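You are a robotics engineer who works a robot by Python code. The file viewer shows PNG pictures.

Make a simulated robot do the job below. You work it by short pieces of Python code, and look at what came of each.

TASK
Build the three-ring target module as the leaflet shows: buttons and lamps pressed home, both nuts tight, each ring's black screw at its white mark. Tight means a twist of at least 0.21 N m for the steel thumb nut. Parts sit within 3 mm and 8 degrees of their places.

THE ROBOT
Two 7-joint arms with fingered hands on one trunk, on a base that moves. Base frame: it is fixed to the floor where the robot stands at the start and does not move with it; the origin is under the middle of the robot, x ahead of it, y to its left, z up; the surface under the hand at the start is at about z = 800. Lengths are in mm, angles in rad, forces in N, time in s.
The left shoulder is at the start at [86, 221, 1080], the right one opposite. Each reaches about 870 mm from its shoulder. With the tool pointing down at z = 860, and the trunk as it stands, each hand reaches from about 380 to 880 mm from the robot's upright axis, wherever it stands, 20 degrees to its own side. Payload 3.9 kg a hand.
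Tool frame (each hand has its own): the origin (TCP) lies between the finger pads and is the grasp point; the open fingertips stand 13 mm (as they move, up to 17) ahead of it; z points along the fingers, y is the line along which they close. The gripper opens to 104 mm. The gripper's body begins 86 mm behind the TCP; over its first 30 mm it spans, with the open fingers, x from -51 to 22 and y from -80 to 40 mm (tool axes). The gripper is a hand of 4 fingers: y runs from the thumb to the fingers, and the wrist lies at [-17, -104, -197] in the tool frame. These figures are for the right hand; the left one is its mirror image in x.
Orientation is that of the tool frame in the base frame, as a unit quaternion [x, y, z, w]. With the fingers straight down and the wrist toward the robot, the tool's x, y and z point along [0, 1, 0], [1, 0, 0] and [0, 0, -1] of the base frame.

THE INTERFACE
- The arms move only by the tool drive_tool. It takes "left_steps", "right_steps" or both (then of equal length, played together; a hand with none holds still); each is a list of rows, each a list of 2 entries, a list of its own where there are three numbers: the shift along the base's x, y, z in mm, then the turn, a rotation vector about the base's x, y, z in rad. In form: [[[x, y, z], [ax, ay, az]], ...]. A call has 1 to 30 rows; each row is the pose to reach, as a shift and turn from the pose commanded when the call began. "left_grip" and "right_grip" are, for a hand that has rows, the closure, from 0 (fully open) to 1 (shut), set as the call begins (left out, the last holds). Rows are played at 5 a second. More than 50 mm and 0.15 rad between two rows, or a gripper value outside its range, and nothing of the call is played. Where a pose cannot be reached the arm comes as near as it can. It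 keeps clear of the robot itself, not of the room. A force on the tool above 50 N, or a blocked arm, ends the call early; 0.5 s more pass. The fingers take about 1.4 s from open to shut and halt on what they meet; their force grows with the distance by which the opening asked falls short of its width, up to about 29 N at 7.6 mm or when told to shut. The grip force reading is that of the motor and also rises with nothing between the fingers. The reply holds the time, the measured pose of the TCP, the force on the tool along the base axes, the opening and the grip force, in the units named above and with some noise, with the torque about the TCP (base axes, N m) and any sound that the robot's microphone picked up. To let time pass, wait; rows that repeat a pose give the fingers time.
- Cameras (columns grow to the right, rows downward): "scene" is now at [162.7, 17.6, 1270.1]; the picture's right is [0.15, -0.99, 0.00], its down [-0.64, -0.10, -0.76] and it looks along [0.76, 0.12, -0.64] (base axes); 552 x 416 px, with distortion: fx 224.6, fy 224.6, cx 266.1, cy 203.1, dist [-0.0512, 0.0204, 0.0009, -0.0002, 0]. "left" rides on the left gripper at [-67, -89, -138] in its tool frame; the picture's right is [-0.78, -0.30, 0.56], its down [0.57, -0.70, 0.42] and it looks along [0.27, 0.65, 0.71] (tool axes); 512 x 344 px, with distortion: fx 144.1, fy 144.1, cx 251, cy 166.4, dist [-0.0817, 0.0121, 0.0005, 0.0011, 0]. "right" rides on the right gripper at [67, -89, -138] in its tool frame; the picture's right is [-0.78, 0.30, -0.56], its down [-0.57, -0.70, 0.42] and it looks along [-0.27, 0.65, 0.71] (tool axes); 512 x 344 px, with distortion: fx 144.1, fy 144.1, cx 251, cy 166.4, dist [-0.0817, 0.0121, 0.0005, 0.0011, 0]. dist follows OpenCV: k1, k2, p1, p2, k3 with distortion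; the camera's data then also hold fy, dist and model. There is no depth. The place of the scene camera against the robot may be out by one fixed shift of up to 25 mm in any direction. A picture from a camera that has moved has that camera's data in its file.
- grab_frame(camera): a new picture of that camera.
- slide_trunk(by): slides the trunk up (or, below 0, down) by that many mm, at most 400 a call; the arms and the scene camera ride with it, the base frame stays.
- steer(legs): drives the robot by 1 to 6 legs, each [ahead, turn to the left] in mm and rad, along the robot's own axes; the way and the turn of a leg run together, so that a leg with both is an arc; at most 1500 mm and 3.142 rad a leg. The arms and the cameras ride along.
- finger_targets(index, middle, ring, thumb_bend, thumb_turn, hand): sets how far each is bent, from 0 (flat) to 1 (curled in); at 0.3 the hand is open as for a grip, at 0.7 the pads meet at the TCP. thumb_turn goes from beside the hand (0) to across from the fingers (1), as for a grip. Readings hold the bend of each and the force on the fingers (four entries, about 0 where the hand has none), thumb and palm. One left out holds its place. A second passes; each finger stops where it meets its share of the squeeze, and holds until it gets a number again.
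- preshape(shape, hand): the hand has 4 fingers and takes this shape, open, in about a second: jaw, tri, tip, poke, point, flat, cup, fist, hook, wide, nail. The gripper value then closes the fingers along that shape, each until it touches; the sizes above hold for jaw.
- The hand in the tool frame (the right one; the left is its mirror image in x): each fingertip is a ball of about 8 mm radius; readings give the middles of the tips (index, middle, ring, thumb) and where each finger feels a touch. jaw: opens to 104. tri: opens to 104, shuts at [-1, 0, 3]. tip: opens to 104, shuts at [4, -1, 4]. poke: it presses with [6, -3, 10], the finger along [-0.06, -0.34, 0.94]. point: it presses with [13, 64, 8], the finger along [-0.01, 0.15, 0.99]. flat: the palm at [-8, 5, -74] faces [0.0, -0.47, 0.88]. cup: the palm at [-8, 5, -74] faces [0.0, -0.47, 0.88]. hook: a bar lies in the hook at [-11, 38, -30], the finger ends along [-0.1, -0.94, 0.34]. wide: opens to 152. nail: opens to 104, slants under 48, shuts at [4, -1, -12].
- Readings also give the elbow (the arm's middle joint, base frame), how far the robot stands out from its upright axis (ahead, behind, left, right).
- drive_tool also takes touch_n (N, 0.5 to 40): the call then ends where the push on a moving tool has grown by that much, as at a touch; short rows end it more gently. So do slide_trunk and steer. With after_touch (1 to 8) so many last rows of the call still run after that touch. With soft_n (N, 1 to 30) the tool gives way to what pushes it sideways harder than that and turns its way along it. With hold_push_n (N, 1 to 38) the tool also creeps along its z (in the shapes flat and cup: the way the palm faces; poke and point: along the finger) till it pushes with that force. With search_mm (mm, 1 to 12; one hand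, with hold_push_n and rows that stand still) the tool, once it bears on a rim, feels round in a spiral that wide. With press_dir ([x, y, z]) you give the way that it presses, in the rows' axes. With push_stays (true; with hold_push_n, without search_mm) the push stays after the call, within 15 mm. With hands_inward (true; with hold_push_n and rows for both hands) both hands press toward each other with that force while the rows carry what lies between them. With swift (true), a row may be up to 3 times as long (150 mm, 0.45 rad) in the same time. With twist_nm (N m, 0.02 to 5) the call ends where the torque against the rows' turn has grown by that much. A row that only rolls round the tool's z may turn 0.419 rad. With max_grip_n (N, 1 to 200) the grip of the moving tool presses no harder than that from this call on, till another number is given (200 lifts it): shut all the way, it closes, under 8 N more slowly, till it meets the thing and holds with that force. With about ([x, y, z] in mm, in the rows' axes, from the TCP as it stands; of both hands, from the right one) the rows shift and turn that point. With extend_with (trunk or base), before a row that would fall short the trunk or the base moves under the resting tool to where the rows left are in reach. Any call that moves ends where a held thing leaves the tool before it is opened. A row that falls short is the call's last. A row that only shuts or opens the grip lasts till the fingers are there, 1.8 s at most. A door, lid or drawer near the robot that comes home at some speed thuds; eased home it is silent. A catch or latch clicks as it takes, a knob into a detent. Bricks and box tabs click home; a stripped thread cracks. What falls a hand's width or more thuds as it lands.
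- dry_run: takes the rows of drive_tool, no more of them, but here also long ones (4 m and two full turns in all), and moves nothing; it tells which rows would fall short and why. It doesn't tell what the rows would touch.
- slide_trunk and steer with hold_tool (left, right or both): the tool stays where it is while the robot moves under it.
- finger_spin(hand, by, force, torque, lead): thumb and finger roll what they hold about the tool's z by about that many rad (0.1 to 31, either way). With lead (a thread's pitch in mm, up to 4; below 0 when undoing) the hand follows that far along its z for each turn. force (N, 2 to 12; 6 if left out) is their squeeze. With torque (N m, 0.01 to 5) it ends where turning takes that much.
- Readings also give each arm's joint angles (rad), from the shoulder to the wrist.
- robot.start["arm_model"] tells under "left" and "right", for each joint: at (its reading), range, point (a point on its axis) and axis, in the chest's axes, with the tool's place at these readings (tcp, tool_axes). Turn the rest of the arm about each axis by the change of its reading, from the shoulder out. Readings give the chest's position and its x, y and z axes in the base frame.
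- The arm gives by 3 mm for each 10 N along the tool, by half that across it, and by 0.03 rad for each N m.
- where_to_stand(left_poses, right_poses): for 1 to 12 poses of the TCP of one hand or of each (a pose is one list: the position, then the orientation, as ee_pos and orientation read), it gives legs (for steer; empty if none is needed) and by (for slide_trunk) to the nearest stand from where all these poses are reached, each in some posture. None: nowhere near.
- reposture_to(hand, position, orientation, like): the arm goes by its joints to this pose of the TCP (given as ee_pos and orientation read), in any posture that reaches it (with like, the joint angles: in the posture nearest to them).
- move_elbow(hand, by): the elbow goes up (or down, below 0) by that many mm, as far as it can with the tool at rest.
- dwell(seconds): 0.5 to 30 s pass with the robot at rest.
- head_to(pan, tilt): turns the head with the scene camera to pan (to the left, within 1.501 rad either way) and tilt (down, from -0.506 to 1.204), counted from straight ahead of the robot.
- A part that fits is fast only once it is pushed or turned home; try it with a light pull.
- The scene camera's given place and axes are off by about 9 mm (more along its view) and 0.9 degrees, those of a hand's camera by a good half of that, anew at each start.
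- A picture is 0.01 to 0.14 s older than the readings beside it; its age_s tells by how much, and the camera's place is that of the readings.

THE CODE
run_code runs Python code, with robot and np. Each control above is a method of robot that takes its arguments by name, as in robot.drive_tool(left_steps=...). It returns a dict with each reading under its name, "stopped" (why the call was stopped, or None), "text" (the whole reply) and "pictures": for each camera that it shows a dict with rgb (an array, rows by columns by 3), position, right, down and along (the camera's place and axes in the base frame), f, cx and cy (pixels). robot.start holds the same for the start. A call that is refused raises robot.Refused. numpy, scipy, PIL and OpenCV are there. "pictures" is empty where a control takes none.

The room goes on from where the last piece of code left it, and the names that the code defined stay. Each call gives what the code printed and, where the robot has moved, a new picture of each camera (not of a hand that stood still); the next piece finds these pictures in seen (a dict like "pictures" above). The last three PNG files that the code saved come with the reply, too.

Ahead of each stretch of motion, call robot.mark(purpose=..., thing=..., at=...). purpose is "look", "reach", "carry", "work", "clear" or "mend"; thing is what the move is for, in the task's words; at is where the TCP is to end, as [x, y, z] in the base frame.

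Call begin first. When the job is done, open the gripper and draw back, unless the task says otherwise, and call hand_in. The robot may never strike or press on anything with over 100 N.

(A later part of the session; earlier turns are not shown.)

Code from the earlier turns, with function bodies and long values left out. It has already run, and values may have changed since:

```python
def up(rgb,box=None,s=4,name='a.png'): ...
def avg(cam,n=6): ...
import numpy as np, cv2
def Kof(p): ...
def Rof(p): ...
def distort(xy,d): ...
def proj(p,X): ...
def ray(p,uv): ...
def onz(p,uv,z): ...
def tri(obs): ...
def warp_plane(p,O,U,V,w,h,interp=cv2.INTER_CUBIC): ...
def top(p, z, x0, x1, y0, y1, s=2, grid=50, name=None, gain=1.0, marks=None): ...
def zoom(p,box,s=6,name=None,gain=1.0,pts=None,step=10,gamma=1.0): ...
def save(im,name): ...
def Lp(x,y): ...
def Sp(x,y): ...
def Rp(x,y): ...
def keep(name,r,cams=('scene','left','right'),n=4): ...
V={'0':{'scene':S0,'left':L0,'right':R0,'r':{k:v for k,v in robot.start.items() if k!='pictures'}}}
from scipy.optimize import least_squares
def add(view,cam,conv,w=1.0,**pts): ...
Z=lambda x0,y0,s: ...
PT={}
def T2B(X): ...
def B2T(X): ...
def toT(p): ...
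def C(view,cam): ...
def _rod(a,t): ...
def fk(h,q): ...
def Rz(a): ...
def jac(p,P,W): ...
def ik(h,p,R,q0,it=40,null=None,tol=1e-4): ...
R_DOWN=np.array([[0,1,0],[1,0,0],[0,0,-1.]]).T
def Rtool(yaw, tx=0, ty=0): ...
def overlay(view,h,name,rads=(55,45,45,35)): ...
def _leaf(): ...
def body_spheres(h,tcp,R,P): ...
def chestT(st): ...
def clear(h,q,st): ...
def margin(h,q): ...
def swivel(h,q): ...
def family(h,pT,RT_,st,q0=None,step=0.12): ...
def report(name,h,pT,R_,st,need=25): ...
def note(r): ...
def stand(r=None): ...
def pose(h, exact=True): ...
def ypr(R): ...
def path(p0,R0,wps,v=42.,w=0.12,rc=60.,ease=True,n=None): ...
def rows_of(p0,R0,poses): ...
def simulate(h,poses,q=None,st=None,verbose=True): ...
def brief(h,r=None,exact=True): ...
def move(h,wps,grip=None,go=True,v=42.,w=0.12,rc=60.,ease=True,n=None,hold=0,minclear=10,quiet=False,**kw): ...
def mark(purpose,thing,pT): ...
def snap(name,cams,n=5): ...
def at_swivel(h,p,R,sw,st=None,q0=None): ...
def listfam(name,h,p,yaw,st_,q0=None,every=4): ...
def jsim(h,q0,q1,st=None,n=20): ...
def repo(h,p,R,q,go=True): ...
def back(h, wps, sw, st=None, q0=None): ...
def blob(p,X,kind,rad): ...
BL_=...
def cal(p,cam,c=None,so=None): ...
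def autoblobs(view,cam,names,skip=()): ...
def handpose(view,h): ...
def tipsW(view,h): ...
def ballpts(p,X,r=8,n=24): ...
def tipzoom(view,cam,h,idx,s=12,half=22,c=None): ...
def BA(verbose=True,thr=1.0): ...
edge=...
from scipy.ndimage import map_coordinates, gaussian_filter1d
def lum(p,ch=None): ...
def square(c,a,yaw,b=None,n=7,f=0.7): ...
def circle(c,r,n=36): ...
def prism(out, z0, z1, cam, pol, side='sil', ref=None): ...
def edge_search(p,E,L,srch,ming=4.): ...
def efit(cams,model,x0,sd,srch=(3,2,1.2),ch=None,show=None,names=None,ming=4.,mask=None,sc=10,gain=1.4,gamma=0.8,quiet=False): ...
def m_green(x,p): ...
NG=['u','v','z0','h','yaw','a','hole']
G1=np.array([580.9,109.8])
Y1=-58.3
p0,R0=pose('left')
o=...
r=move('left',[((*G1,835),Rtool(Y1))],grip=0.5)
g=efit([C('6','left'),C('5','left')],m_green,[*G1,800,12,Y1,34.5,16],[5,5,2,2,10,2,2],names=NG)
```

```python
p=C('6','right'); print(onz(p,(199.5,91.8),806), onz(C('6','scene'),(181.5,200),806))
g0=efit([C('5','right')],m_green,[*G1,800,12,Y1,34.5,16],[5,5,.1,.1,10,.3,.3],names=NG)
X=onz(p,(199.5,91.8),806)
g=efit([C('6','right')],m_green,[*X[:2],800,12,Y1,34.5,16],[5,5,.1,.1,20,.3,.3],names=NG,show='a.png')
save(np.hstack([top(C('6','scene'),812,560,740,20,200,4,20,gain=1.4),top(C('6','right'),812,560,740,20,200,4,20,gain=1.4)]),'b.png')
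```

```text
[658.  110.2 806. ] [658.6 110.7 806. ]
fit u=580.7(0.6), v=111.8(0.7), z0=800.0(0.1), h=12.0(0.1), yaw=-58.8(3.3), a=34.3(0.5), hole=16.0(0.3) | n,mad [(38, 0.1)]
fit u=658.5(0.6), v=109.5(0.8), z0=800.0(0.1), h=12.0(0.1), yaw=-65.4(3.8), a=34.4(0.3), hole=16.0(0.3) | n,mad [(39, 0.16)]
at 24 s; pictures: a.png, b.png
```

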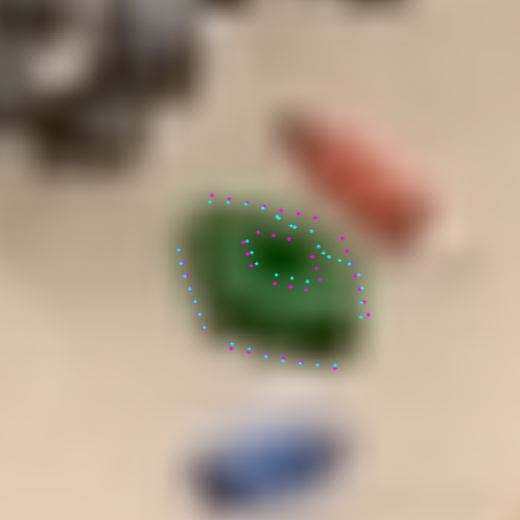

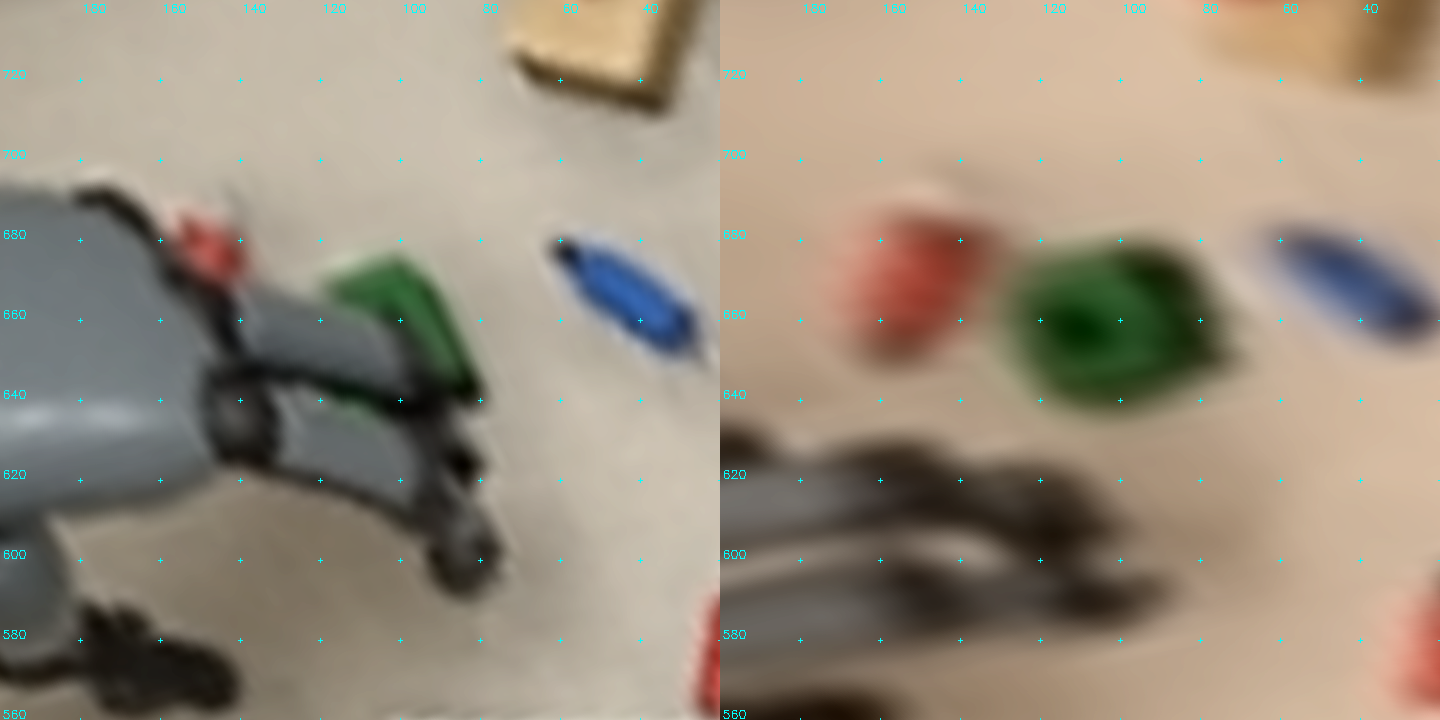

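```python
G1=np.array([658.5,108.7]); Y1=-64
mark('mend','green guide',(*G1,838))
r=move('left',[((*G1,840),Rtool(Y1))],grip=0.54,v=35)
snap('7',['left'])
def m_green_in(x,p):
    E=m_green(x,p); return E
g=efit([C('7','left')],m_green,[*G1,800,12,Y1,34.5,16],[5,5,.1,.1,10,.3,.3],names=NG,show='a.png')
```

```text
sim left 4 rows: ik err 0.0 min clear leaf/wall/table [175. 167. 104.] swivel [126. 120. 116. 114. 114.] margin 0.54 q end [0.26, 1.48, -0.8, 1.66, 2.18, -0.71, -1.35]
left t 25.1 T [661.1 109.4 839.1] ypr [-64.    0.1   0.3] F [ 0.4 -0.4  0.4] M [-0.02, 0.01, -0.02] gap 47.3 gf 0.0 [0.0, 0.0, 0.1, 0.0, 0.1, 0.0]
   q [0.29, 1.48, -0.84, 1.65, 2.2, -0.7, -1.36] swivel 115 clear [209. 176. 106.] chest z 1291.9 tips [[-10.4, 31.6, 4.0], [11.5, 31.6, 3.5], [29.6, -6.9, -53.8], [0.0, -32.5, 3.5]]
   > left joints allow a turn about the tool's z of: [2.443, -0.349]
fit u=662.1(0.4), v=112.1(0.7), z0=800.0(0.1), h=12.0(0.1), yaw=-64.4(1.3), a=34.5(0.2), hole=15.9(0.3) | n,mad [(21, 0.12)]
at 25 s; pictures: scene, left, a.png
```

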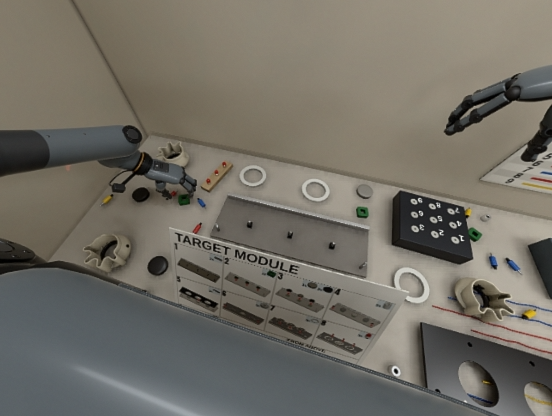

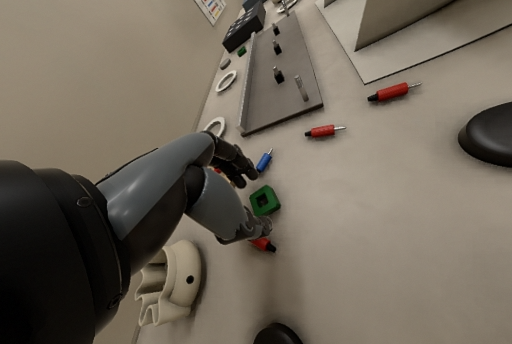

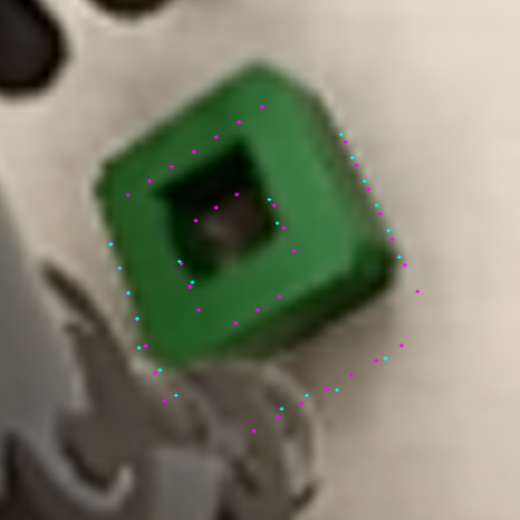

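```python
def coarse(p,model,x,idx=(0,1),rng=8,step=1.,ch=None,mask=None):
    # grid search over two parameters for the strongest signed edges
    L=lum(p,ch); best=None
    for a in np.arange(-rng,rng+.01,step):
        for b in np.arange(-rng,rng+.01,step):
            y=np.array(x,float);y[idx[0]]+=a;y[idx[1]]+=b;E=model(y,p);E=E[E[:,7]>0]
            uv=proj(p,E[:,:3]);n=proj(p,E[:,:3]+0.3*E[:,3:6])-uv;n/=np.linalg.norm(n,axis=1,keepdims=True)
            q1=np.nan_to_num(uv+0.8*n);q0=np.nan_to_num(uv-0.8*n)
            g=map_coordinates(L,q1[:,::-1].T,order=1)-map_coordinates(L,q0[:,::-1].T,order=1)
            g=np.where(E[:,6]==0,np.abs(g),g*E[:,6]); s=np.sum(np.sign(g)*np.sqrt(np.abs(g)))
            if best is None or s>best[0]: best=(s,y)
    return best[1]
snap('7',['left','scene'])
x=coarse(C('7','left'),m_green,[*G1,800,12,Y1,34.5,16]);print(x)
g=efit([C('7','left')],m_green,x,[5,5,.1,.1,10,.3,.3],srch=(1.5,1.2),names=NG,show='a.png')
print(pose('left')[0])
for v in ('5','6','7'):
    p=C(v,'left'); print(v,[ (n,np.round(blob(cal(V[v]['left'],'left'),PT['c_'+n],*BL_[n])-proj(cal(V[v]['left'],'left'),PT['c_'+n]),1).tolist()) for n in ('redB','redC') ])
```

```text
[665.5 105.7 800.   12.  -64.   34.5  16. ]
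fit u=665.2(0.1), v=105.7(0.1), z0=800.0(0.1), h=12.0(0.1), yaw=-64.5(0.7), a=34.5(0.2), hole=16.0(0.2) | n,mad [(39, 0.07)]
[661.1 109.4 839.1]
5 [('redB', [-0.2, 0.5]), ('redC', [-0.2, 0.9])]
6 [('redB', [0.1, -0.6]), ('redC', [0.5, -0.3])]
7 [('redB', [0.0, 0.6]), ('redC', [0.2, 0.9])]
at 25 s; pictures: a.png
```

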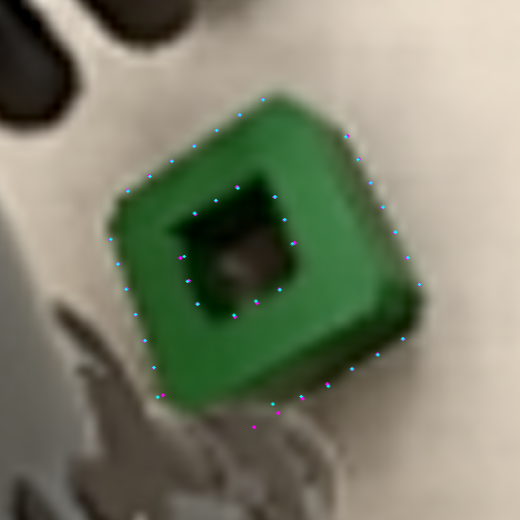

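```python
def seq(h,poses,grip=None,quiet=True,minclear=10,**kw):
    p0,R0=pose(h); poses=[(np.array(a,float),b) for a,b in poses]
    o=simulate(h,poses,verbose=not quiet); assert min(x[2][0] for x in o)>minclear,'leaflet'
    a={h+'_steps':rows_of(p0,R0,poses)}
    if grip is not None: a[h+'_grip']=float(grip)
    r=note(robot.drive_tool(**a,**kw)); brief(h); return r
G1=np.array([665.2,105.7]); Y1=-64.5
mark('reach','green guide',(*G1,814))
R=Rtool(Y1)
r=seq('left',[((*G1,z),R) for z in (832,826,821,818,816.5,815,814,813,812,811,810,809)],touch_n=2.0)
```

```text
left t 28.1 T [663.7 106.5 812.8] ypr [-64.5   0.   -0.2] F [-0.2  0.1 -0.2] M [0.0, 0.0, 0.02] gap 48.0 gf 0.2 [0.1, 0.3, 0.0, 0.0, 0.1, 0.0]
   q [0.3, 1.39, -0.86, 1.57, 2.15, -0.72, -1.38] swivel 113 clear [202. 183.  79.] chest z 1291.9 tips [[-9.7, 32.6, 4.0], [11.2, 32.0, 3.6], [29.6, -6.9, -53.8], [0.0, -32.5, 3.5]]
   STOPPED: stopped in row 12 (left hand): the force on the tool changed by as much as was asked; the commanded pose now lies on the row's line, as far along as the tool got
   > left joints allow a turn about the tool's z of: [2.443, -0.349]
   > stopped in row 12 (left hand): the force on the tool changed by as much as was asked; the commanded pose now lies on the row's line, as far along as the tool got
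at 28 s; pictures: scene, left
```

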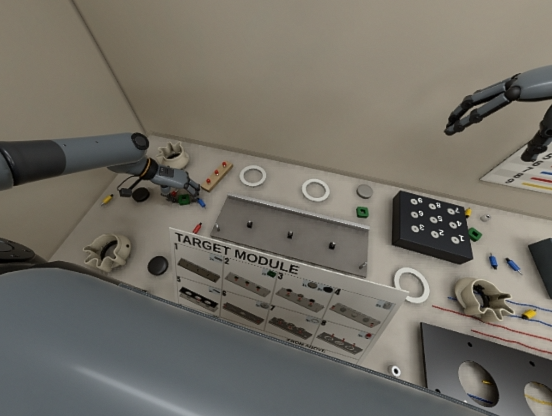

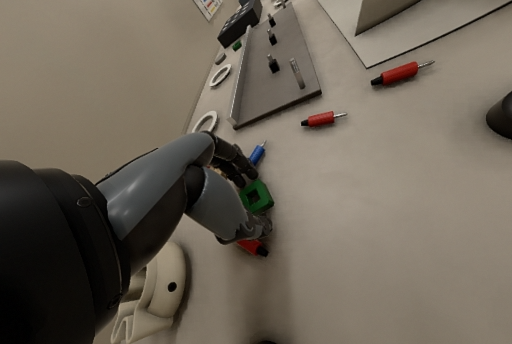

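```python
snap('8',['left'])
x=coarse(C('8','left'),m_green,[*G1,800,12,Y1,34.5,16],rng=4)
g=efit([C('8','left')],m_green,x,[5,5,.1,.1,10,.3,.3],srch=(1.5,1.2),names=NG)
r=seq('left',[((*g[:2],813.8),Rtool(Y1))]*3,grip=1.0,max_grip_n=15)
snap('9',['left'])
g=efit([C('9','left')],m_green,g,[5,5,.1,.1,10,.3,.3],srch=(2,1.5,1.2),names=NG,show='a.png')
def inhand(h,X,yaw=None):
    p,R=pose(h); return R.T@(np.array(X,float)-p)
print(inhand('left',(*g[:2],800)))
```

```text
fit u=664.2(0.2), v=105.5(0.2), z0=800.0(0.1), h=12.0(0.1), yaw=-64.8(1.1), a=33.6(0.4), hole=15.8(0.3) | n,mad [(32, 0.16)]
left t 29.2 T [663.8 105.9 813.5] ypr [-64.4   0.   -0.1] F [-0.7 -0.1  0.5] M [0.0, 0.01, 0.02] gap 29.6 gf 13.0 [1.3, 0.4, 0.0, 0.0, 1.6, 0.1]
   q [0.3, 1.39, -0.86, 1.57, 2.15, -0.72, -1.38] swivel 113 clear [202. 182.  80.] chest z 1291.9 tips [[-9.4, 20.5, 3.8], [12.0, 21.9, 4.6], [29.6, -6.9, -53.8], [-0.4, -27.0, 3.2]]
   > left_touch: [[-8.8, 15.1, 3.9], [11.1, 14.4, 3.8], -, [0.1, -18.9, 3.1]]
   > left joints allow a turn about the tool's z of: [2.443, -0.349]
fit u=663.5(0.2), v=107.1(0.2), z0=800.0(0.1), h=12.0(0.1), yaw=-64.9(1.1), a=33.6(0.2), hole=15.3(0.5) | n,mad [(26, 0.16)]
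[ 0.3 -1.2 13.5]
at 29 s; pictures: scene, left, a.png
```

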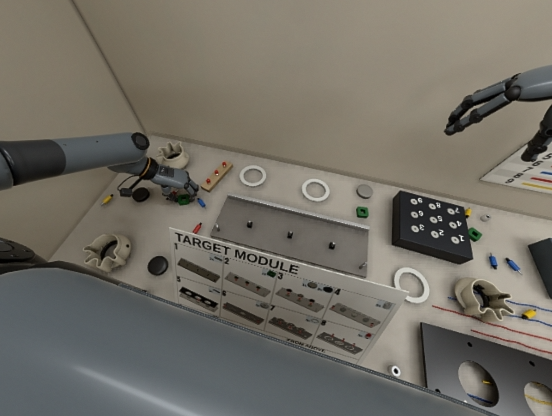

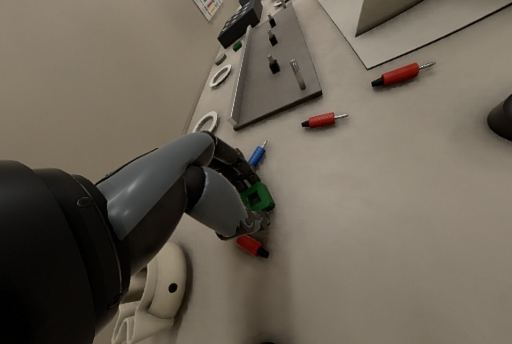

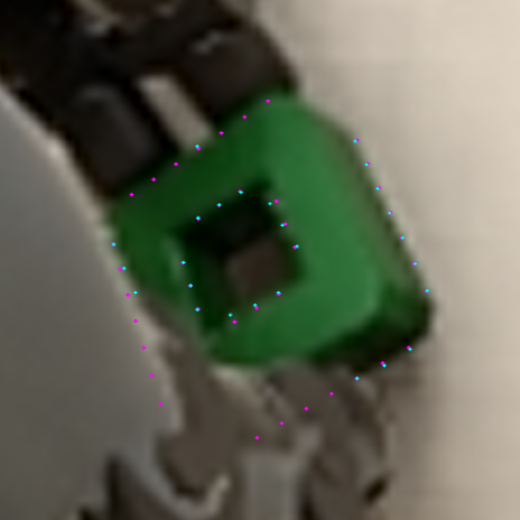

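```python
def m_post(x,p):
    u,v,z0,z1,yaw,a=x
    E=prism(square((u,v),a,yaw,n=3,f=0.6),z0,z1,p,1)
    # upright silhouette edges
    Rr=Rz(np.radians(yaw))[:2,:2]; cs=np.array([[1,1],[1,-1],[-1,1],[-1,-1]])*a/2@Rr.T+[u,v]
    d=np.array([u,v])-p['position'][:2];d/=np.linalg.norm(d);n=np.array([-d[1],d[0]]); s=(cs-[u,v])@n
    E=np.column_stack([E,np.cross([0,0,1.],E[:,3:6])]); rows=[]
    fr=(p['position'][:2]-E[:,:2]); far=((fr*E[:,3:5]).sum(1)<0); E[far&(np.arange(len(E))%3==1),7]=0
    for c,sg in ((cs[s.argmax()],1),(cs[s.argmin()],-1)):
        for t in (0.2,0.4,0.6,0.8): rows.append([*c,z0+t*(z1-z0),*(sg*n),0,1,1,0,0,1])
    return np.vstack([E,rows])
NP=['u','v','z0','z1','yaw','a']
for nm,v0,vs in (('sw1',-136.5,[('5','left'),('6','left'),('7','left'),('0','left'),('5','scene'),('5','right')]),('sw2',-260.7,[('5','left'),('7','left'),('0','left'),('5','scene'),('5','right'),('4','right')]),('sw3',-385,[('5','left'),('0','left'),('5','scene'),('4','scene'),('5','right'),('4','right')])):
    x=efit([C(*k) for k in vs],m_post,[628,v0,805,822,0,14],[4,4,3,5,5,3],srch=(2,1.5,1.2),names=NP,show={'sw1':'a.png','sw2':'b.png'}.get(nm))
```

```text
fit u=629.3(0.2), v=-134.4(0.2), z0=810.6(0.4), z1=827.7(0.5), yaw=-1.5(2.3), a=13.0(0.3) | n,mad [(17, 0.16), (17, 0.59), (17, 0.23), (16, 0.15), (18, 0.11), (13, 0.29)]
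fit u=628.9(0.2), v=-259.4(0.3), z0=810.4(0.4), z1=827.1(0.5), yaw=3.4(1.4), a=13.7(0.2) | n,mad [(17, 0.14), (18, 0.13), (18, 0.19), (17, 0.08), (15, 0.26), (15, 0.14)]
fit u=628.5(0.2), v=-385.4(0.2), z0=810.0(0.7), z1=826.4(0.8), yaw=-1.8(1.8), a=13.6(0.2) | n,mad [(17, 0.2), (17, 0.16), (17, 0.08), (17, 0.08), (15, 0.34), (18, 0.33)]
at 29 s; pictures: a.png, b.png
```

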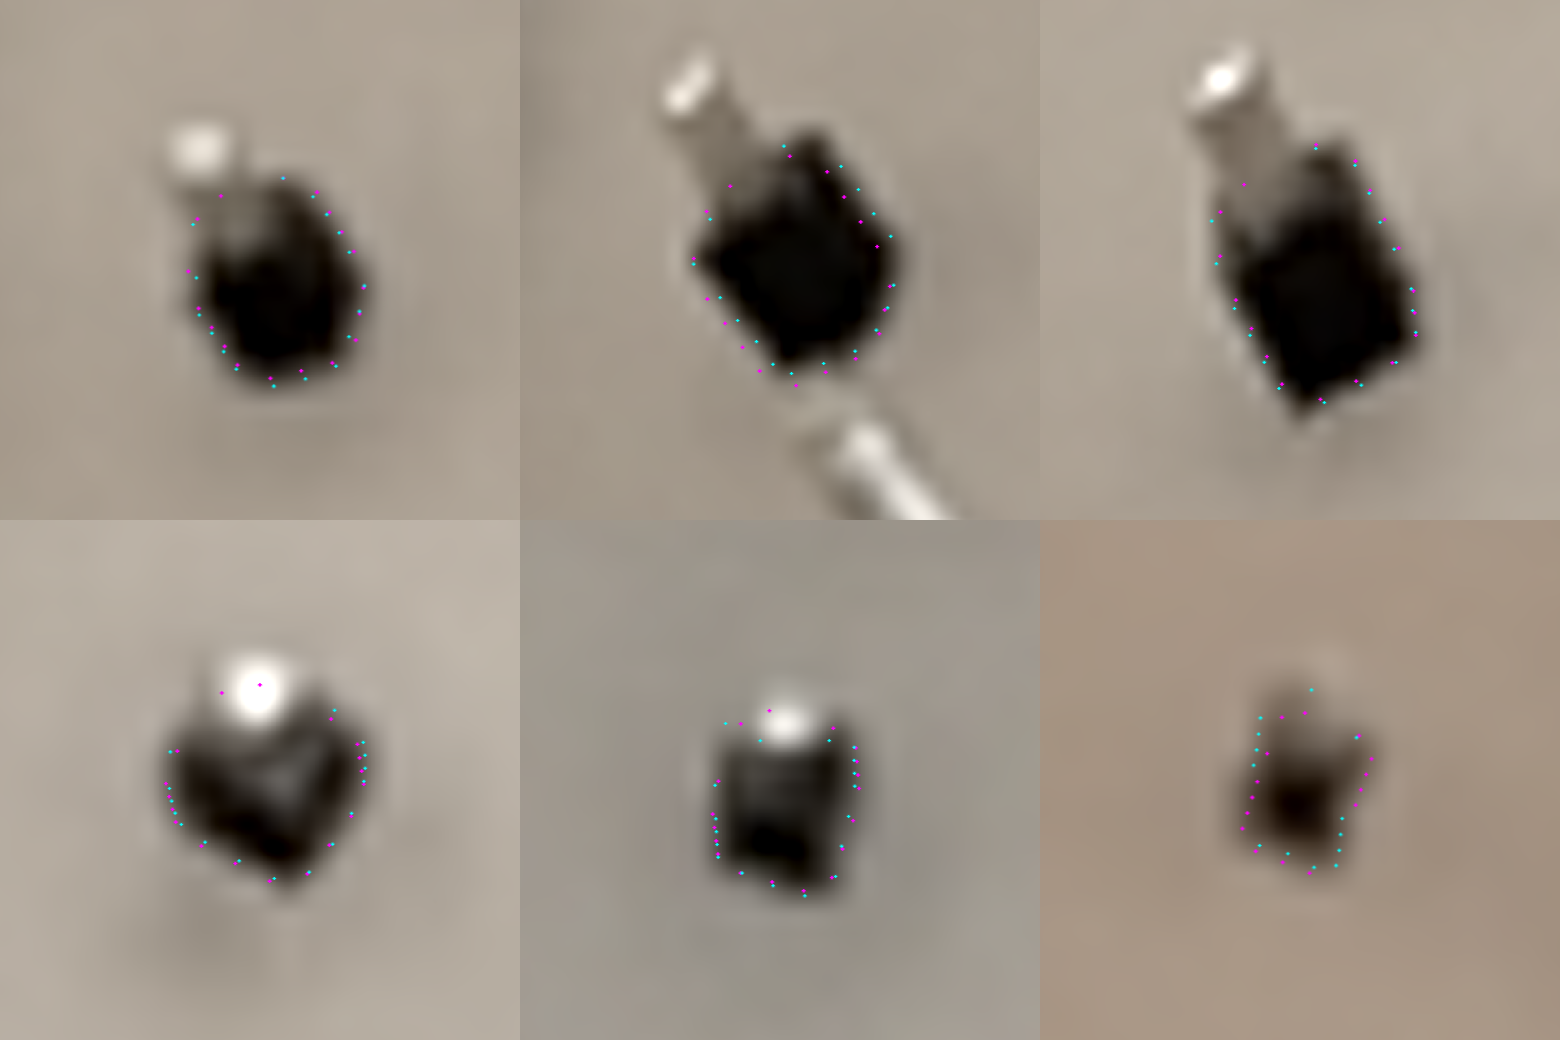

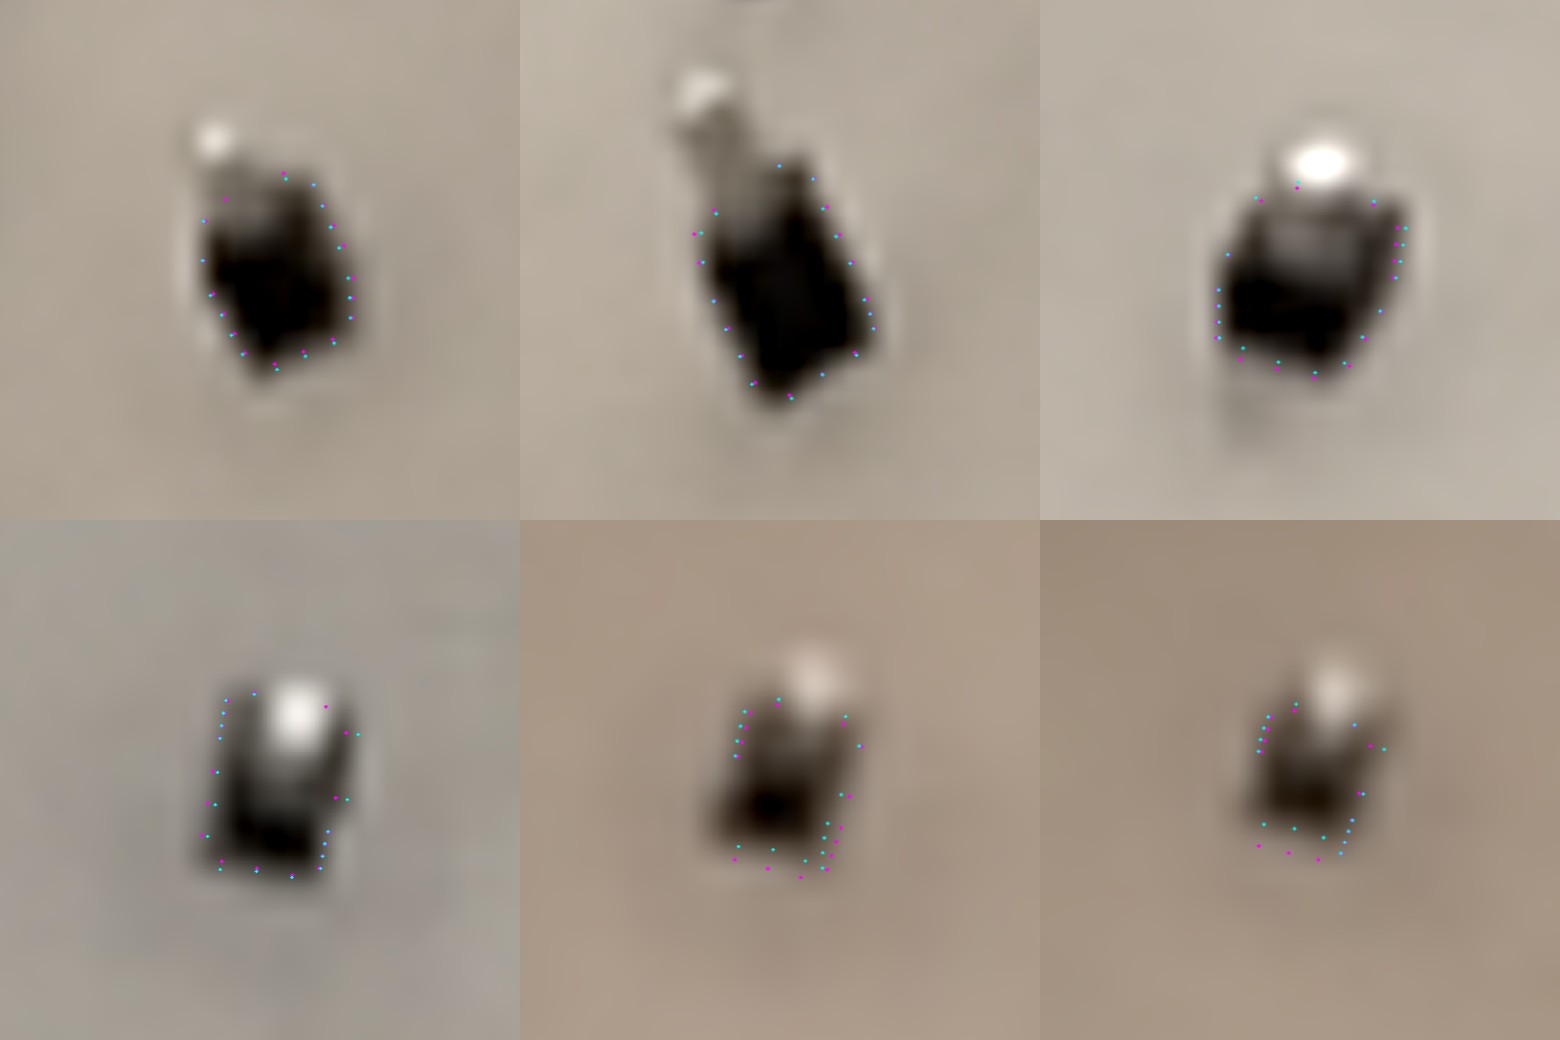

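```python
SW=[np.array([629.3,-134.8]),np.array([628.9,-259.8]),np.array([628.5,-384.9])]
mark('carry','green guide',(*SW[0],821))
p0,R0=pose('left')
r=move('left',[((p0[0],p0[1],890),Rtool(-66)),((SW[0][0],SW[0][1]+1.5,890),Rtool(-90)),((SW[0][0],SW[0][1]+1.5,878),Rtool(-90))],v=36,rc=30)
snap('10',['left','scene'])
p=C('10','left'); ph,Rh=pose('left')
x=coarse(p,m_post,[*SW[0],809,826,0,13.6],rng=4)
x=efit([p],m_post,x,[4,4,.1,.1,1,.2],srch=(1.5,1.2),names=NP,show='a.png')
X=ph+Rh@np.array([0.3,-1.5,13.5])
g=efit([p],m_green,[*X,12,-90,34,15.8],[5,5,.1,.1,10,.3,.3],srch=(2,1.5,1.2),names=NG,show='b.png')
print(inhand('left',g[:3]))
```

```text
sim left 11 rows: ik err 0.0 min clear leaf/wall/table [ 76. 173.  97.] swivel [113. 115. 115. 113. 111. 108. 104. 100.  96.  93.  93.  93.] margin 0.39 q end [0.53, 1.28, -1.04, 2.11, 1.61, -0.76, -0.87]
left t 31.8 T [ 630.8 -134.9  877.1] ypr [-90.1  -0.3   0.2] F [0.4 0.2 0. ] M [0.02, 0.02, -0.05] gap 28.5 gf 14.7 [7.5, 6.9, 0.0, 0.1, 14.5, 0.0]
   q [0.52, 1.27, -1.03, 2.1, 1.6, -0.76, -0.87] swivel 92 clear [ 80. 201. 144.] chest z 1294.3 tips [[-8.8, 22.3, 3.8], [12.0, 21.9, 4.6], [29.7, -4.4, -63.6], [0.3, -22.4, 3.2]]
   > left_touch: [[-8.6, 16.6, 4.1], [11.5, 16.3, 4.3], -, [-0.5, -18.2, 3.1]]
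   > left joints allow a turn about the tool's z of: [3.665, -3.142]
fit u=630.0(0.2), v=-136.5(0.3), z0=809.0(0.1), z1=826.0(0.1), yaw=0.1(0.9), a=13.7(0.2) | n,mad [(17, 0.05)]
fit u=631.0(0.2), v=-135.8(0.4), z0=863.6(0.1), h=12.0(0.1), yaw=-88.6(1.6), a=32.6(0.4), hole=15.8(0.3) | n,mad [(24, 0.19)]
[ 0.1  0.8 13.5]
at 32 s; pictures: scene, left, a.png, b.png
```

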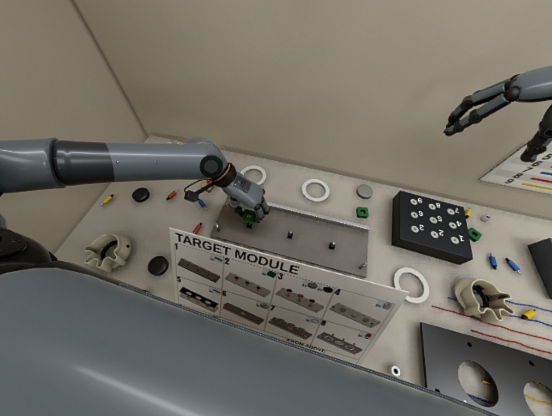

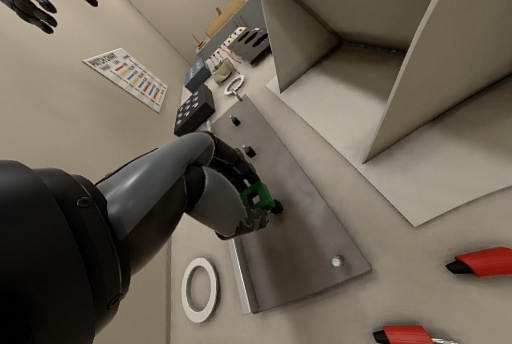

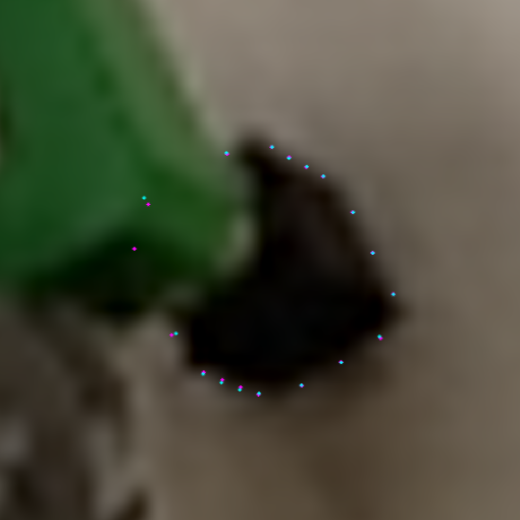

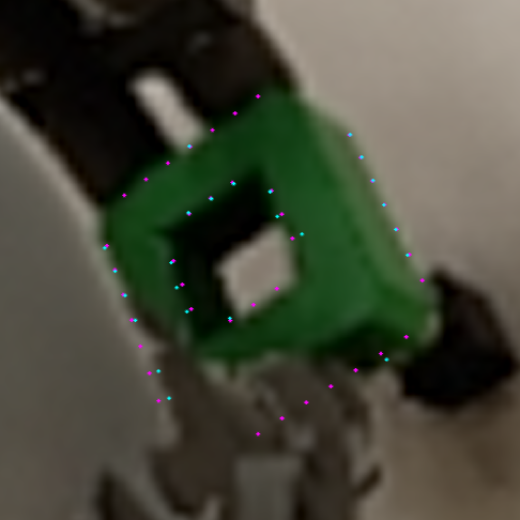

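```python
def m_green2(x,p):
    u,v,z0,hh,yaw,a,b=x
    E=prism(square((u,v),a,yaw),z0,z0+hh,p,-1)
    return E
def toolcam(h,view):
    # the hand camera in an upright frame that rides with the tool: z up, TCP at 0, +u along the tool's y
    p=cal(V[view][h],h); ph,Rh=handpose(view,h); A=R_DOWN@Rh.T; q=dict(p)
    q['position']=A@(p['position']-ph)
    for k in ('right','down','along'): q[k]=A@p[k]
    return q
def nothumb(j,p,q,E): return ~((q[:,1]>209)&(q[:,0]<266)) & ~((q[:,1]>196)&(q[:,0]<248))
for v in ('9','10'):
    efit([toolcam('left',v)],m_green2,[0,0,-13.5,12,0,34,15.8],[5,5,.1,.1,10,.5,.3],srch=(2,1.5),ch=[-3,3,0],names=NG,mask=nothumb,show='a.png')
save(np.hstack([zoom(V[v]['left'],(230,170,290,225),12,gain=2.0,gamma=0.8,step=5) for v in ('9','10')]),'b.png')
```

```text
fit u=-1.0(0.3), v=1.0(0.3), z0=-13.5(0.1), h=12.0(0.1), yaw=1.5(1.1), a=33.9(0.5), hole=15.8(0.3) | n,mad [(15, 0.07)]
fit u=0.3(0.3), v=1.0(0.3), z0=-13.5(0.1), h=12.0(0.1), yaw=0.7(1.2), a=34.1(0.4), hole=15.8(0.3) | n,mad [(16, 0.15)]
at 32 s; pictures: a.png, b.png
```

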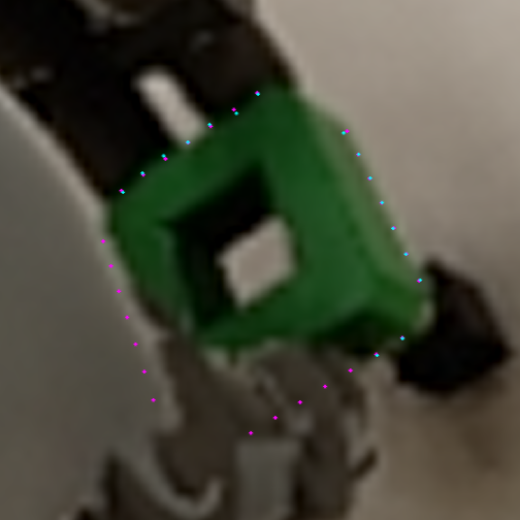

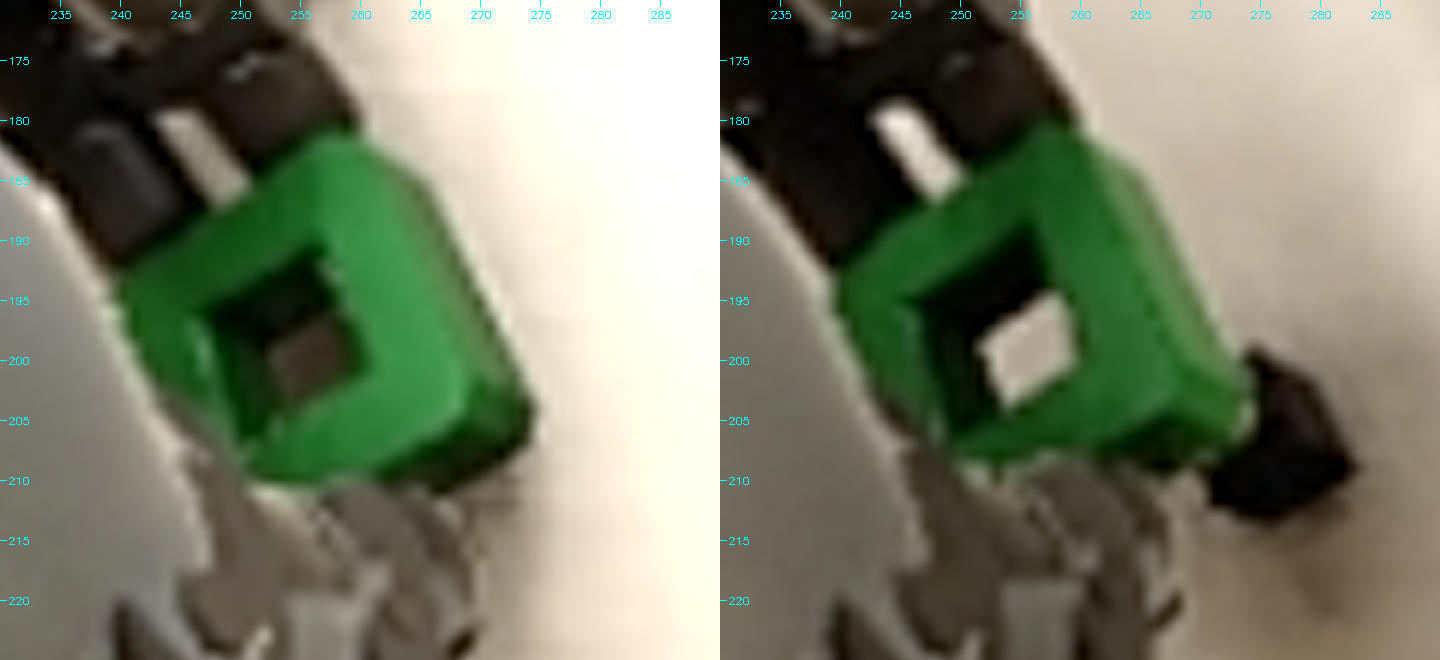

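```python
R=Rtool(-90.3); P_=(629.1,-135.4)
r=seq('left',[((*P_,z),R) for z in (872,867,862,857,852,848,845,843,841,839,837,835,832,829,826,824,822.5,821,820,819,818,817,816)],touch_n=3.0)
snap('11',['left','scene'])
zoom(V['11']['left'],(215,150,305,240),8,'a.png',gain=2.0,gamma=0.8)
```

```text
left t 34.6 T [ 628.3 -135.4  840.9] ypr [-90.2   0.1   0.1] F [0.1 0.2 1.3] M [-0.02, -0.0, -0.03] gap 28.5 gf 15.5 [8.2, 7.1, 0.1, 0.0, 14.7, 0.1]
   q [0.5, 1.2, -1.07, 2.03, 1.55, -0.74, -0.9] swivel 91 clear [ 79. 209. 110.] chest z 1294.2 tips [[-8.3, 20.5, 3.8], [12.0, 21.9, 4.6], [29.7, -4.4, -63.6], [0.3, -22.4, 3.2]]
   STOPPED: stopped in row 12 (left hand): the force on the tool changed by as much as was asked; the commanded pose now lies on the row's line, as far along as the tool got
   > left_touch: [[-8.5, 16.7, 3.8], [11.4, 16.4, 3.8], -, [-0.5, -17.4, 2.8]]
   > left joints allow a turn about the tool's z of: [3.665, -3.142]
   > stopped in row 12 (left hand): the force on the tool changed by as much as was asked; the commanded pose now lies on the row's line, as far along as the tool got
at 35 s; pictures: scene, left, a.png
```

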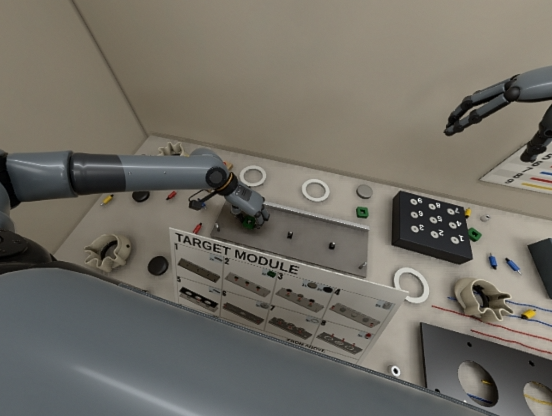

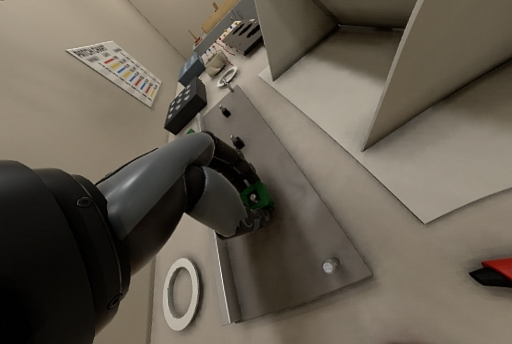

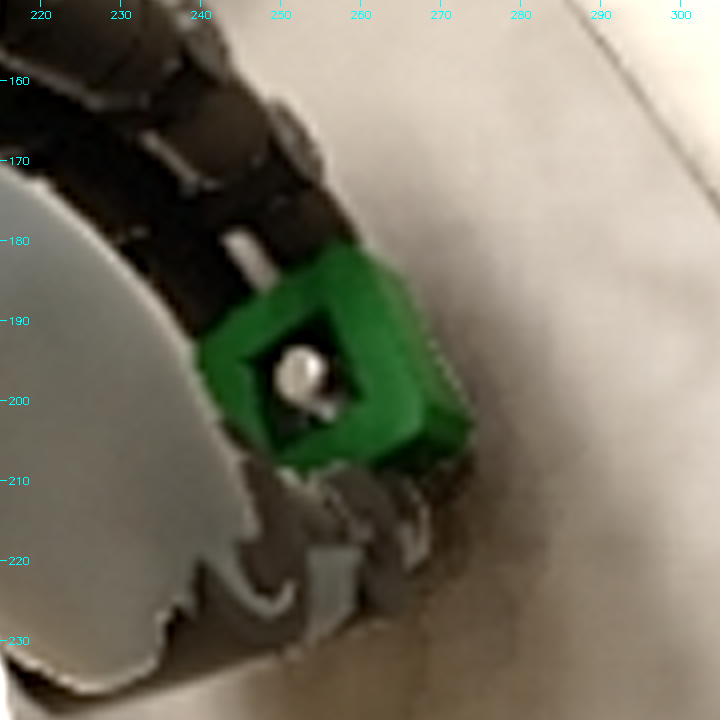

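```python
p=C('11','left')
def m_pin(x,p): return prism(circle(x[:2],x[3],16),x[2],x[2],p,-1,'top')
x=efit([p],m_pin,[629,-135.5,840,3.5],[3,3,.1,1],srch=(1.5,1.2),names=['u','v','z','r'])
def m_hole(x,p):
    u,v,z,yaw,b=x
    return prism(square((u,v),b,yaw,n=5,f=0.6),0,z,p,1,'top')
x=efit([p],m_hole,[629,-135.5,839.4,0,16],[3,3,.1,5,1],srch=(1.5,1.0),ch=[-1,3,0],names=['u','v','z','yaw','b'],show='a.png')
mark('work','green guide',(*SW[0],821))
r=note(robot.drive_tool(left_steps=[[[0,0,0],[0,0,0]]]*5,hold_push_n=6,search_mm=3)); brief('left')
```

```text
fit u=628.9(0.2), v=-136.8(0.2), z=840.0(0.1), r=3.7(0.1) | n,mad [(16, 0.06)]
fit u=629.1(0.2), v=-135.9(0.2), z=839.4(0.1), yaw=-0.5(1.9), b=16.5(0.2) | n,mad [(19, 0.1)]
left t 39.0 T [ 626.8 -136.4  825.4] ypr [-90.7   0.3   0.3] F [ 0.5 -1.1  1.1] M [-0.02, -0.0, -0.03] gap 28.6 gf 15.2 [8.5, 6.7, 0.0, 0.1, 14.6, 0.1]
   q [0.49, 1.17, -1.08, 1.99, 1.53, -0.74, -0.93] swivel 90 clear [ 75. 214.  94.] chest z 1294.2 tips [[-8.3, 20.5, 3.8], [11.3, 21.0, 3.5], [29.6, -4.1, -64.3], [-1.0, -24.4, 3.2]]
   STOPPED: stopped in row 5 (left hand): it sank and bears again, or is held from two sides; the commanded pose is now the measured one
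   > left_touch: [[-8.8, 16.2, 4.3], [11.0, 16.3, 4.0], -, [-0.6, -17.7, 2.9]]
   > left joints allow a turn about the tool's z of: [3.665, -2.967]
   > the left tool went since the first touch: [-0.1, -1.1, -16.4]
   > stopped in row 5 (left hand): it sank and bears again, or is held from two sides; the commanded pose is now the measured one
at 39 s; pictures: scene, left, a.png
```

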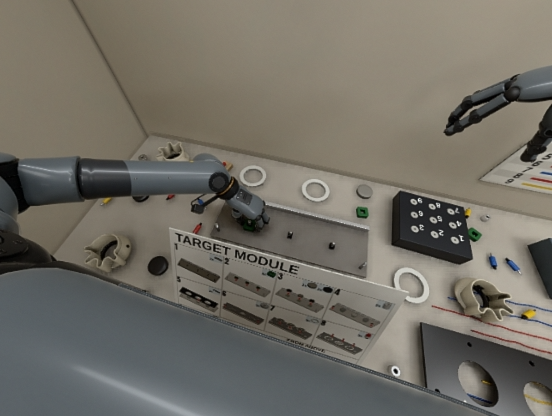

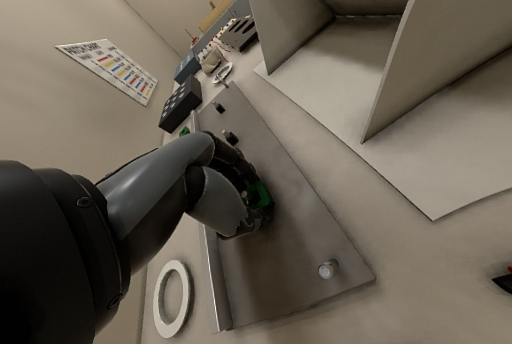

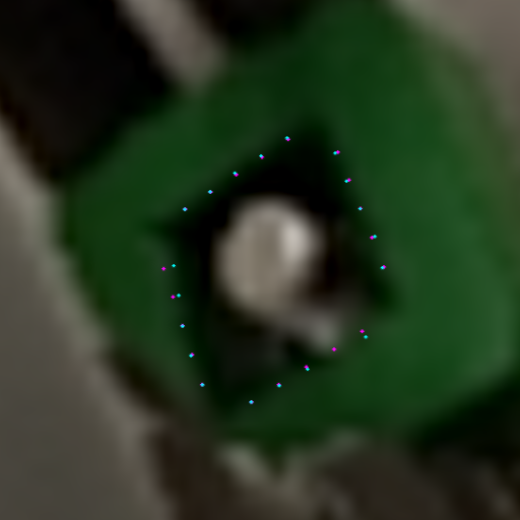

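```python
snap('12',['left','scene'])
zoom(V['12']['left'],(215,150,305,240),8,'a.png',gain=2.2,gamma=0.8)
def seg(A,B,N,pol,n=12,f=(0.05,0.95)):
    A=np.array(A,float);B=np.array(B,float);t=np.linspace(*f,n)[:,None];T=(B-A)/np.linalg.norm(B-A)
    return np.column_stack([A+t*(B-A),np.tile(N,(n,1)),np.full(n,pol),np.ones(n),np.tile(T,(n,1))])
def m_plate(x,p):
    uf,vl,vr,z,yaw=x; c=np.array([uf,-260,0]); R=Rz(np.radians(yaw)); W=lambda a:R@(np.array(a)-c)+c
    cp=p['position']; out=[]
    out.append(seg(W((uf,vl,z)),W((uf,vr,z)),(-1,0,0),-1 if cp[0]<uf else 1,24))
    out.append(seg(W((uf,vl,z)),W((uf+130,vl,z)),(0,1,0),-1 if cp[1]>vl else 1,10))
    out.append(seg(W((uf,vr,z)),W((uf+130,vr,z)),(0,-1,0),-1 if cp[1]<vr else 1,10))
    return np.vstack(out)
x=efit([C(*k) for k in (('5','left'),('6','left'),('7','left'),('10','left'),('12','left'),('5','right'))],m_plate,[567,-30,-490,810,0],[4,4,4,4,1],srch=(2,1.5),names=['uf','vl','vr','z','yaw'],show='b.png')
```

```text
fit uf=566.7(0.1), vl=-27.3(0.3), vr=-488.5(0.4), z=810.7(0.2), yaw=-0.2(0.0) | n,mad [(44, 0.36), (43, 0.23), (44, 0.15), (41, 0.2), (35, 0.38), (43, 0.22)]
at 39 s; pictures: a.png, b.png
```

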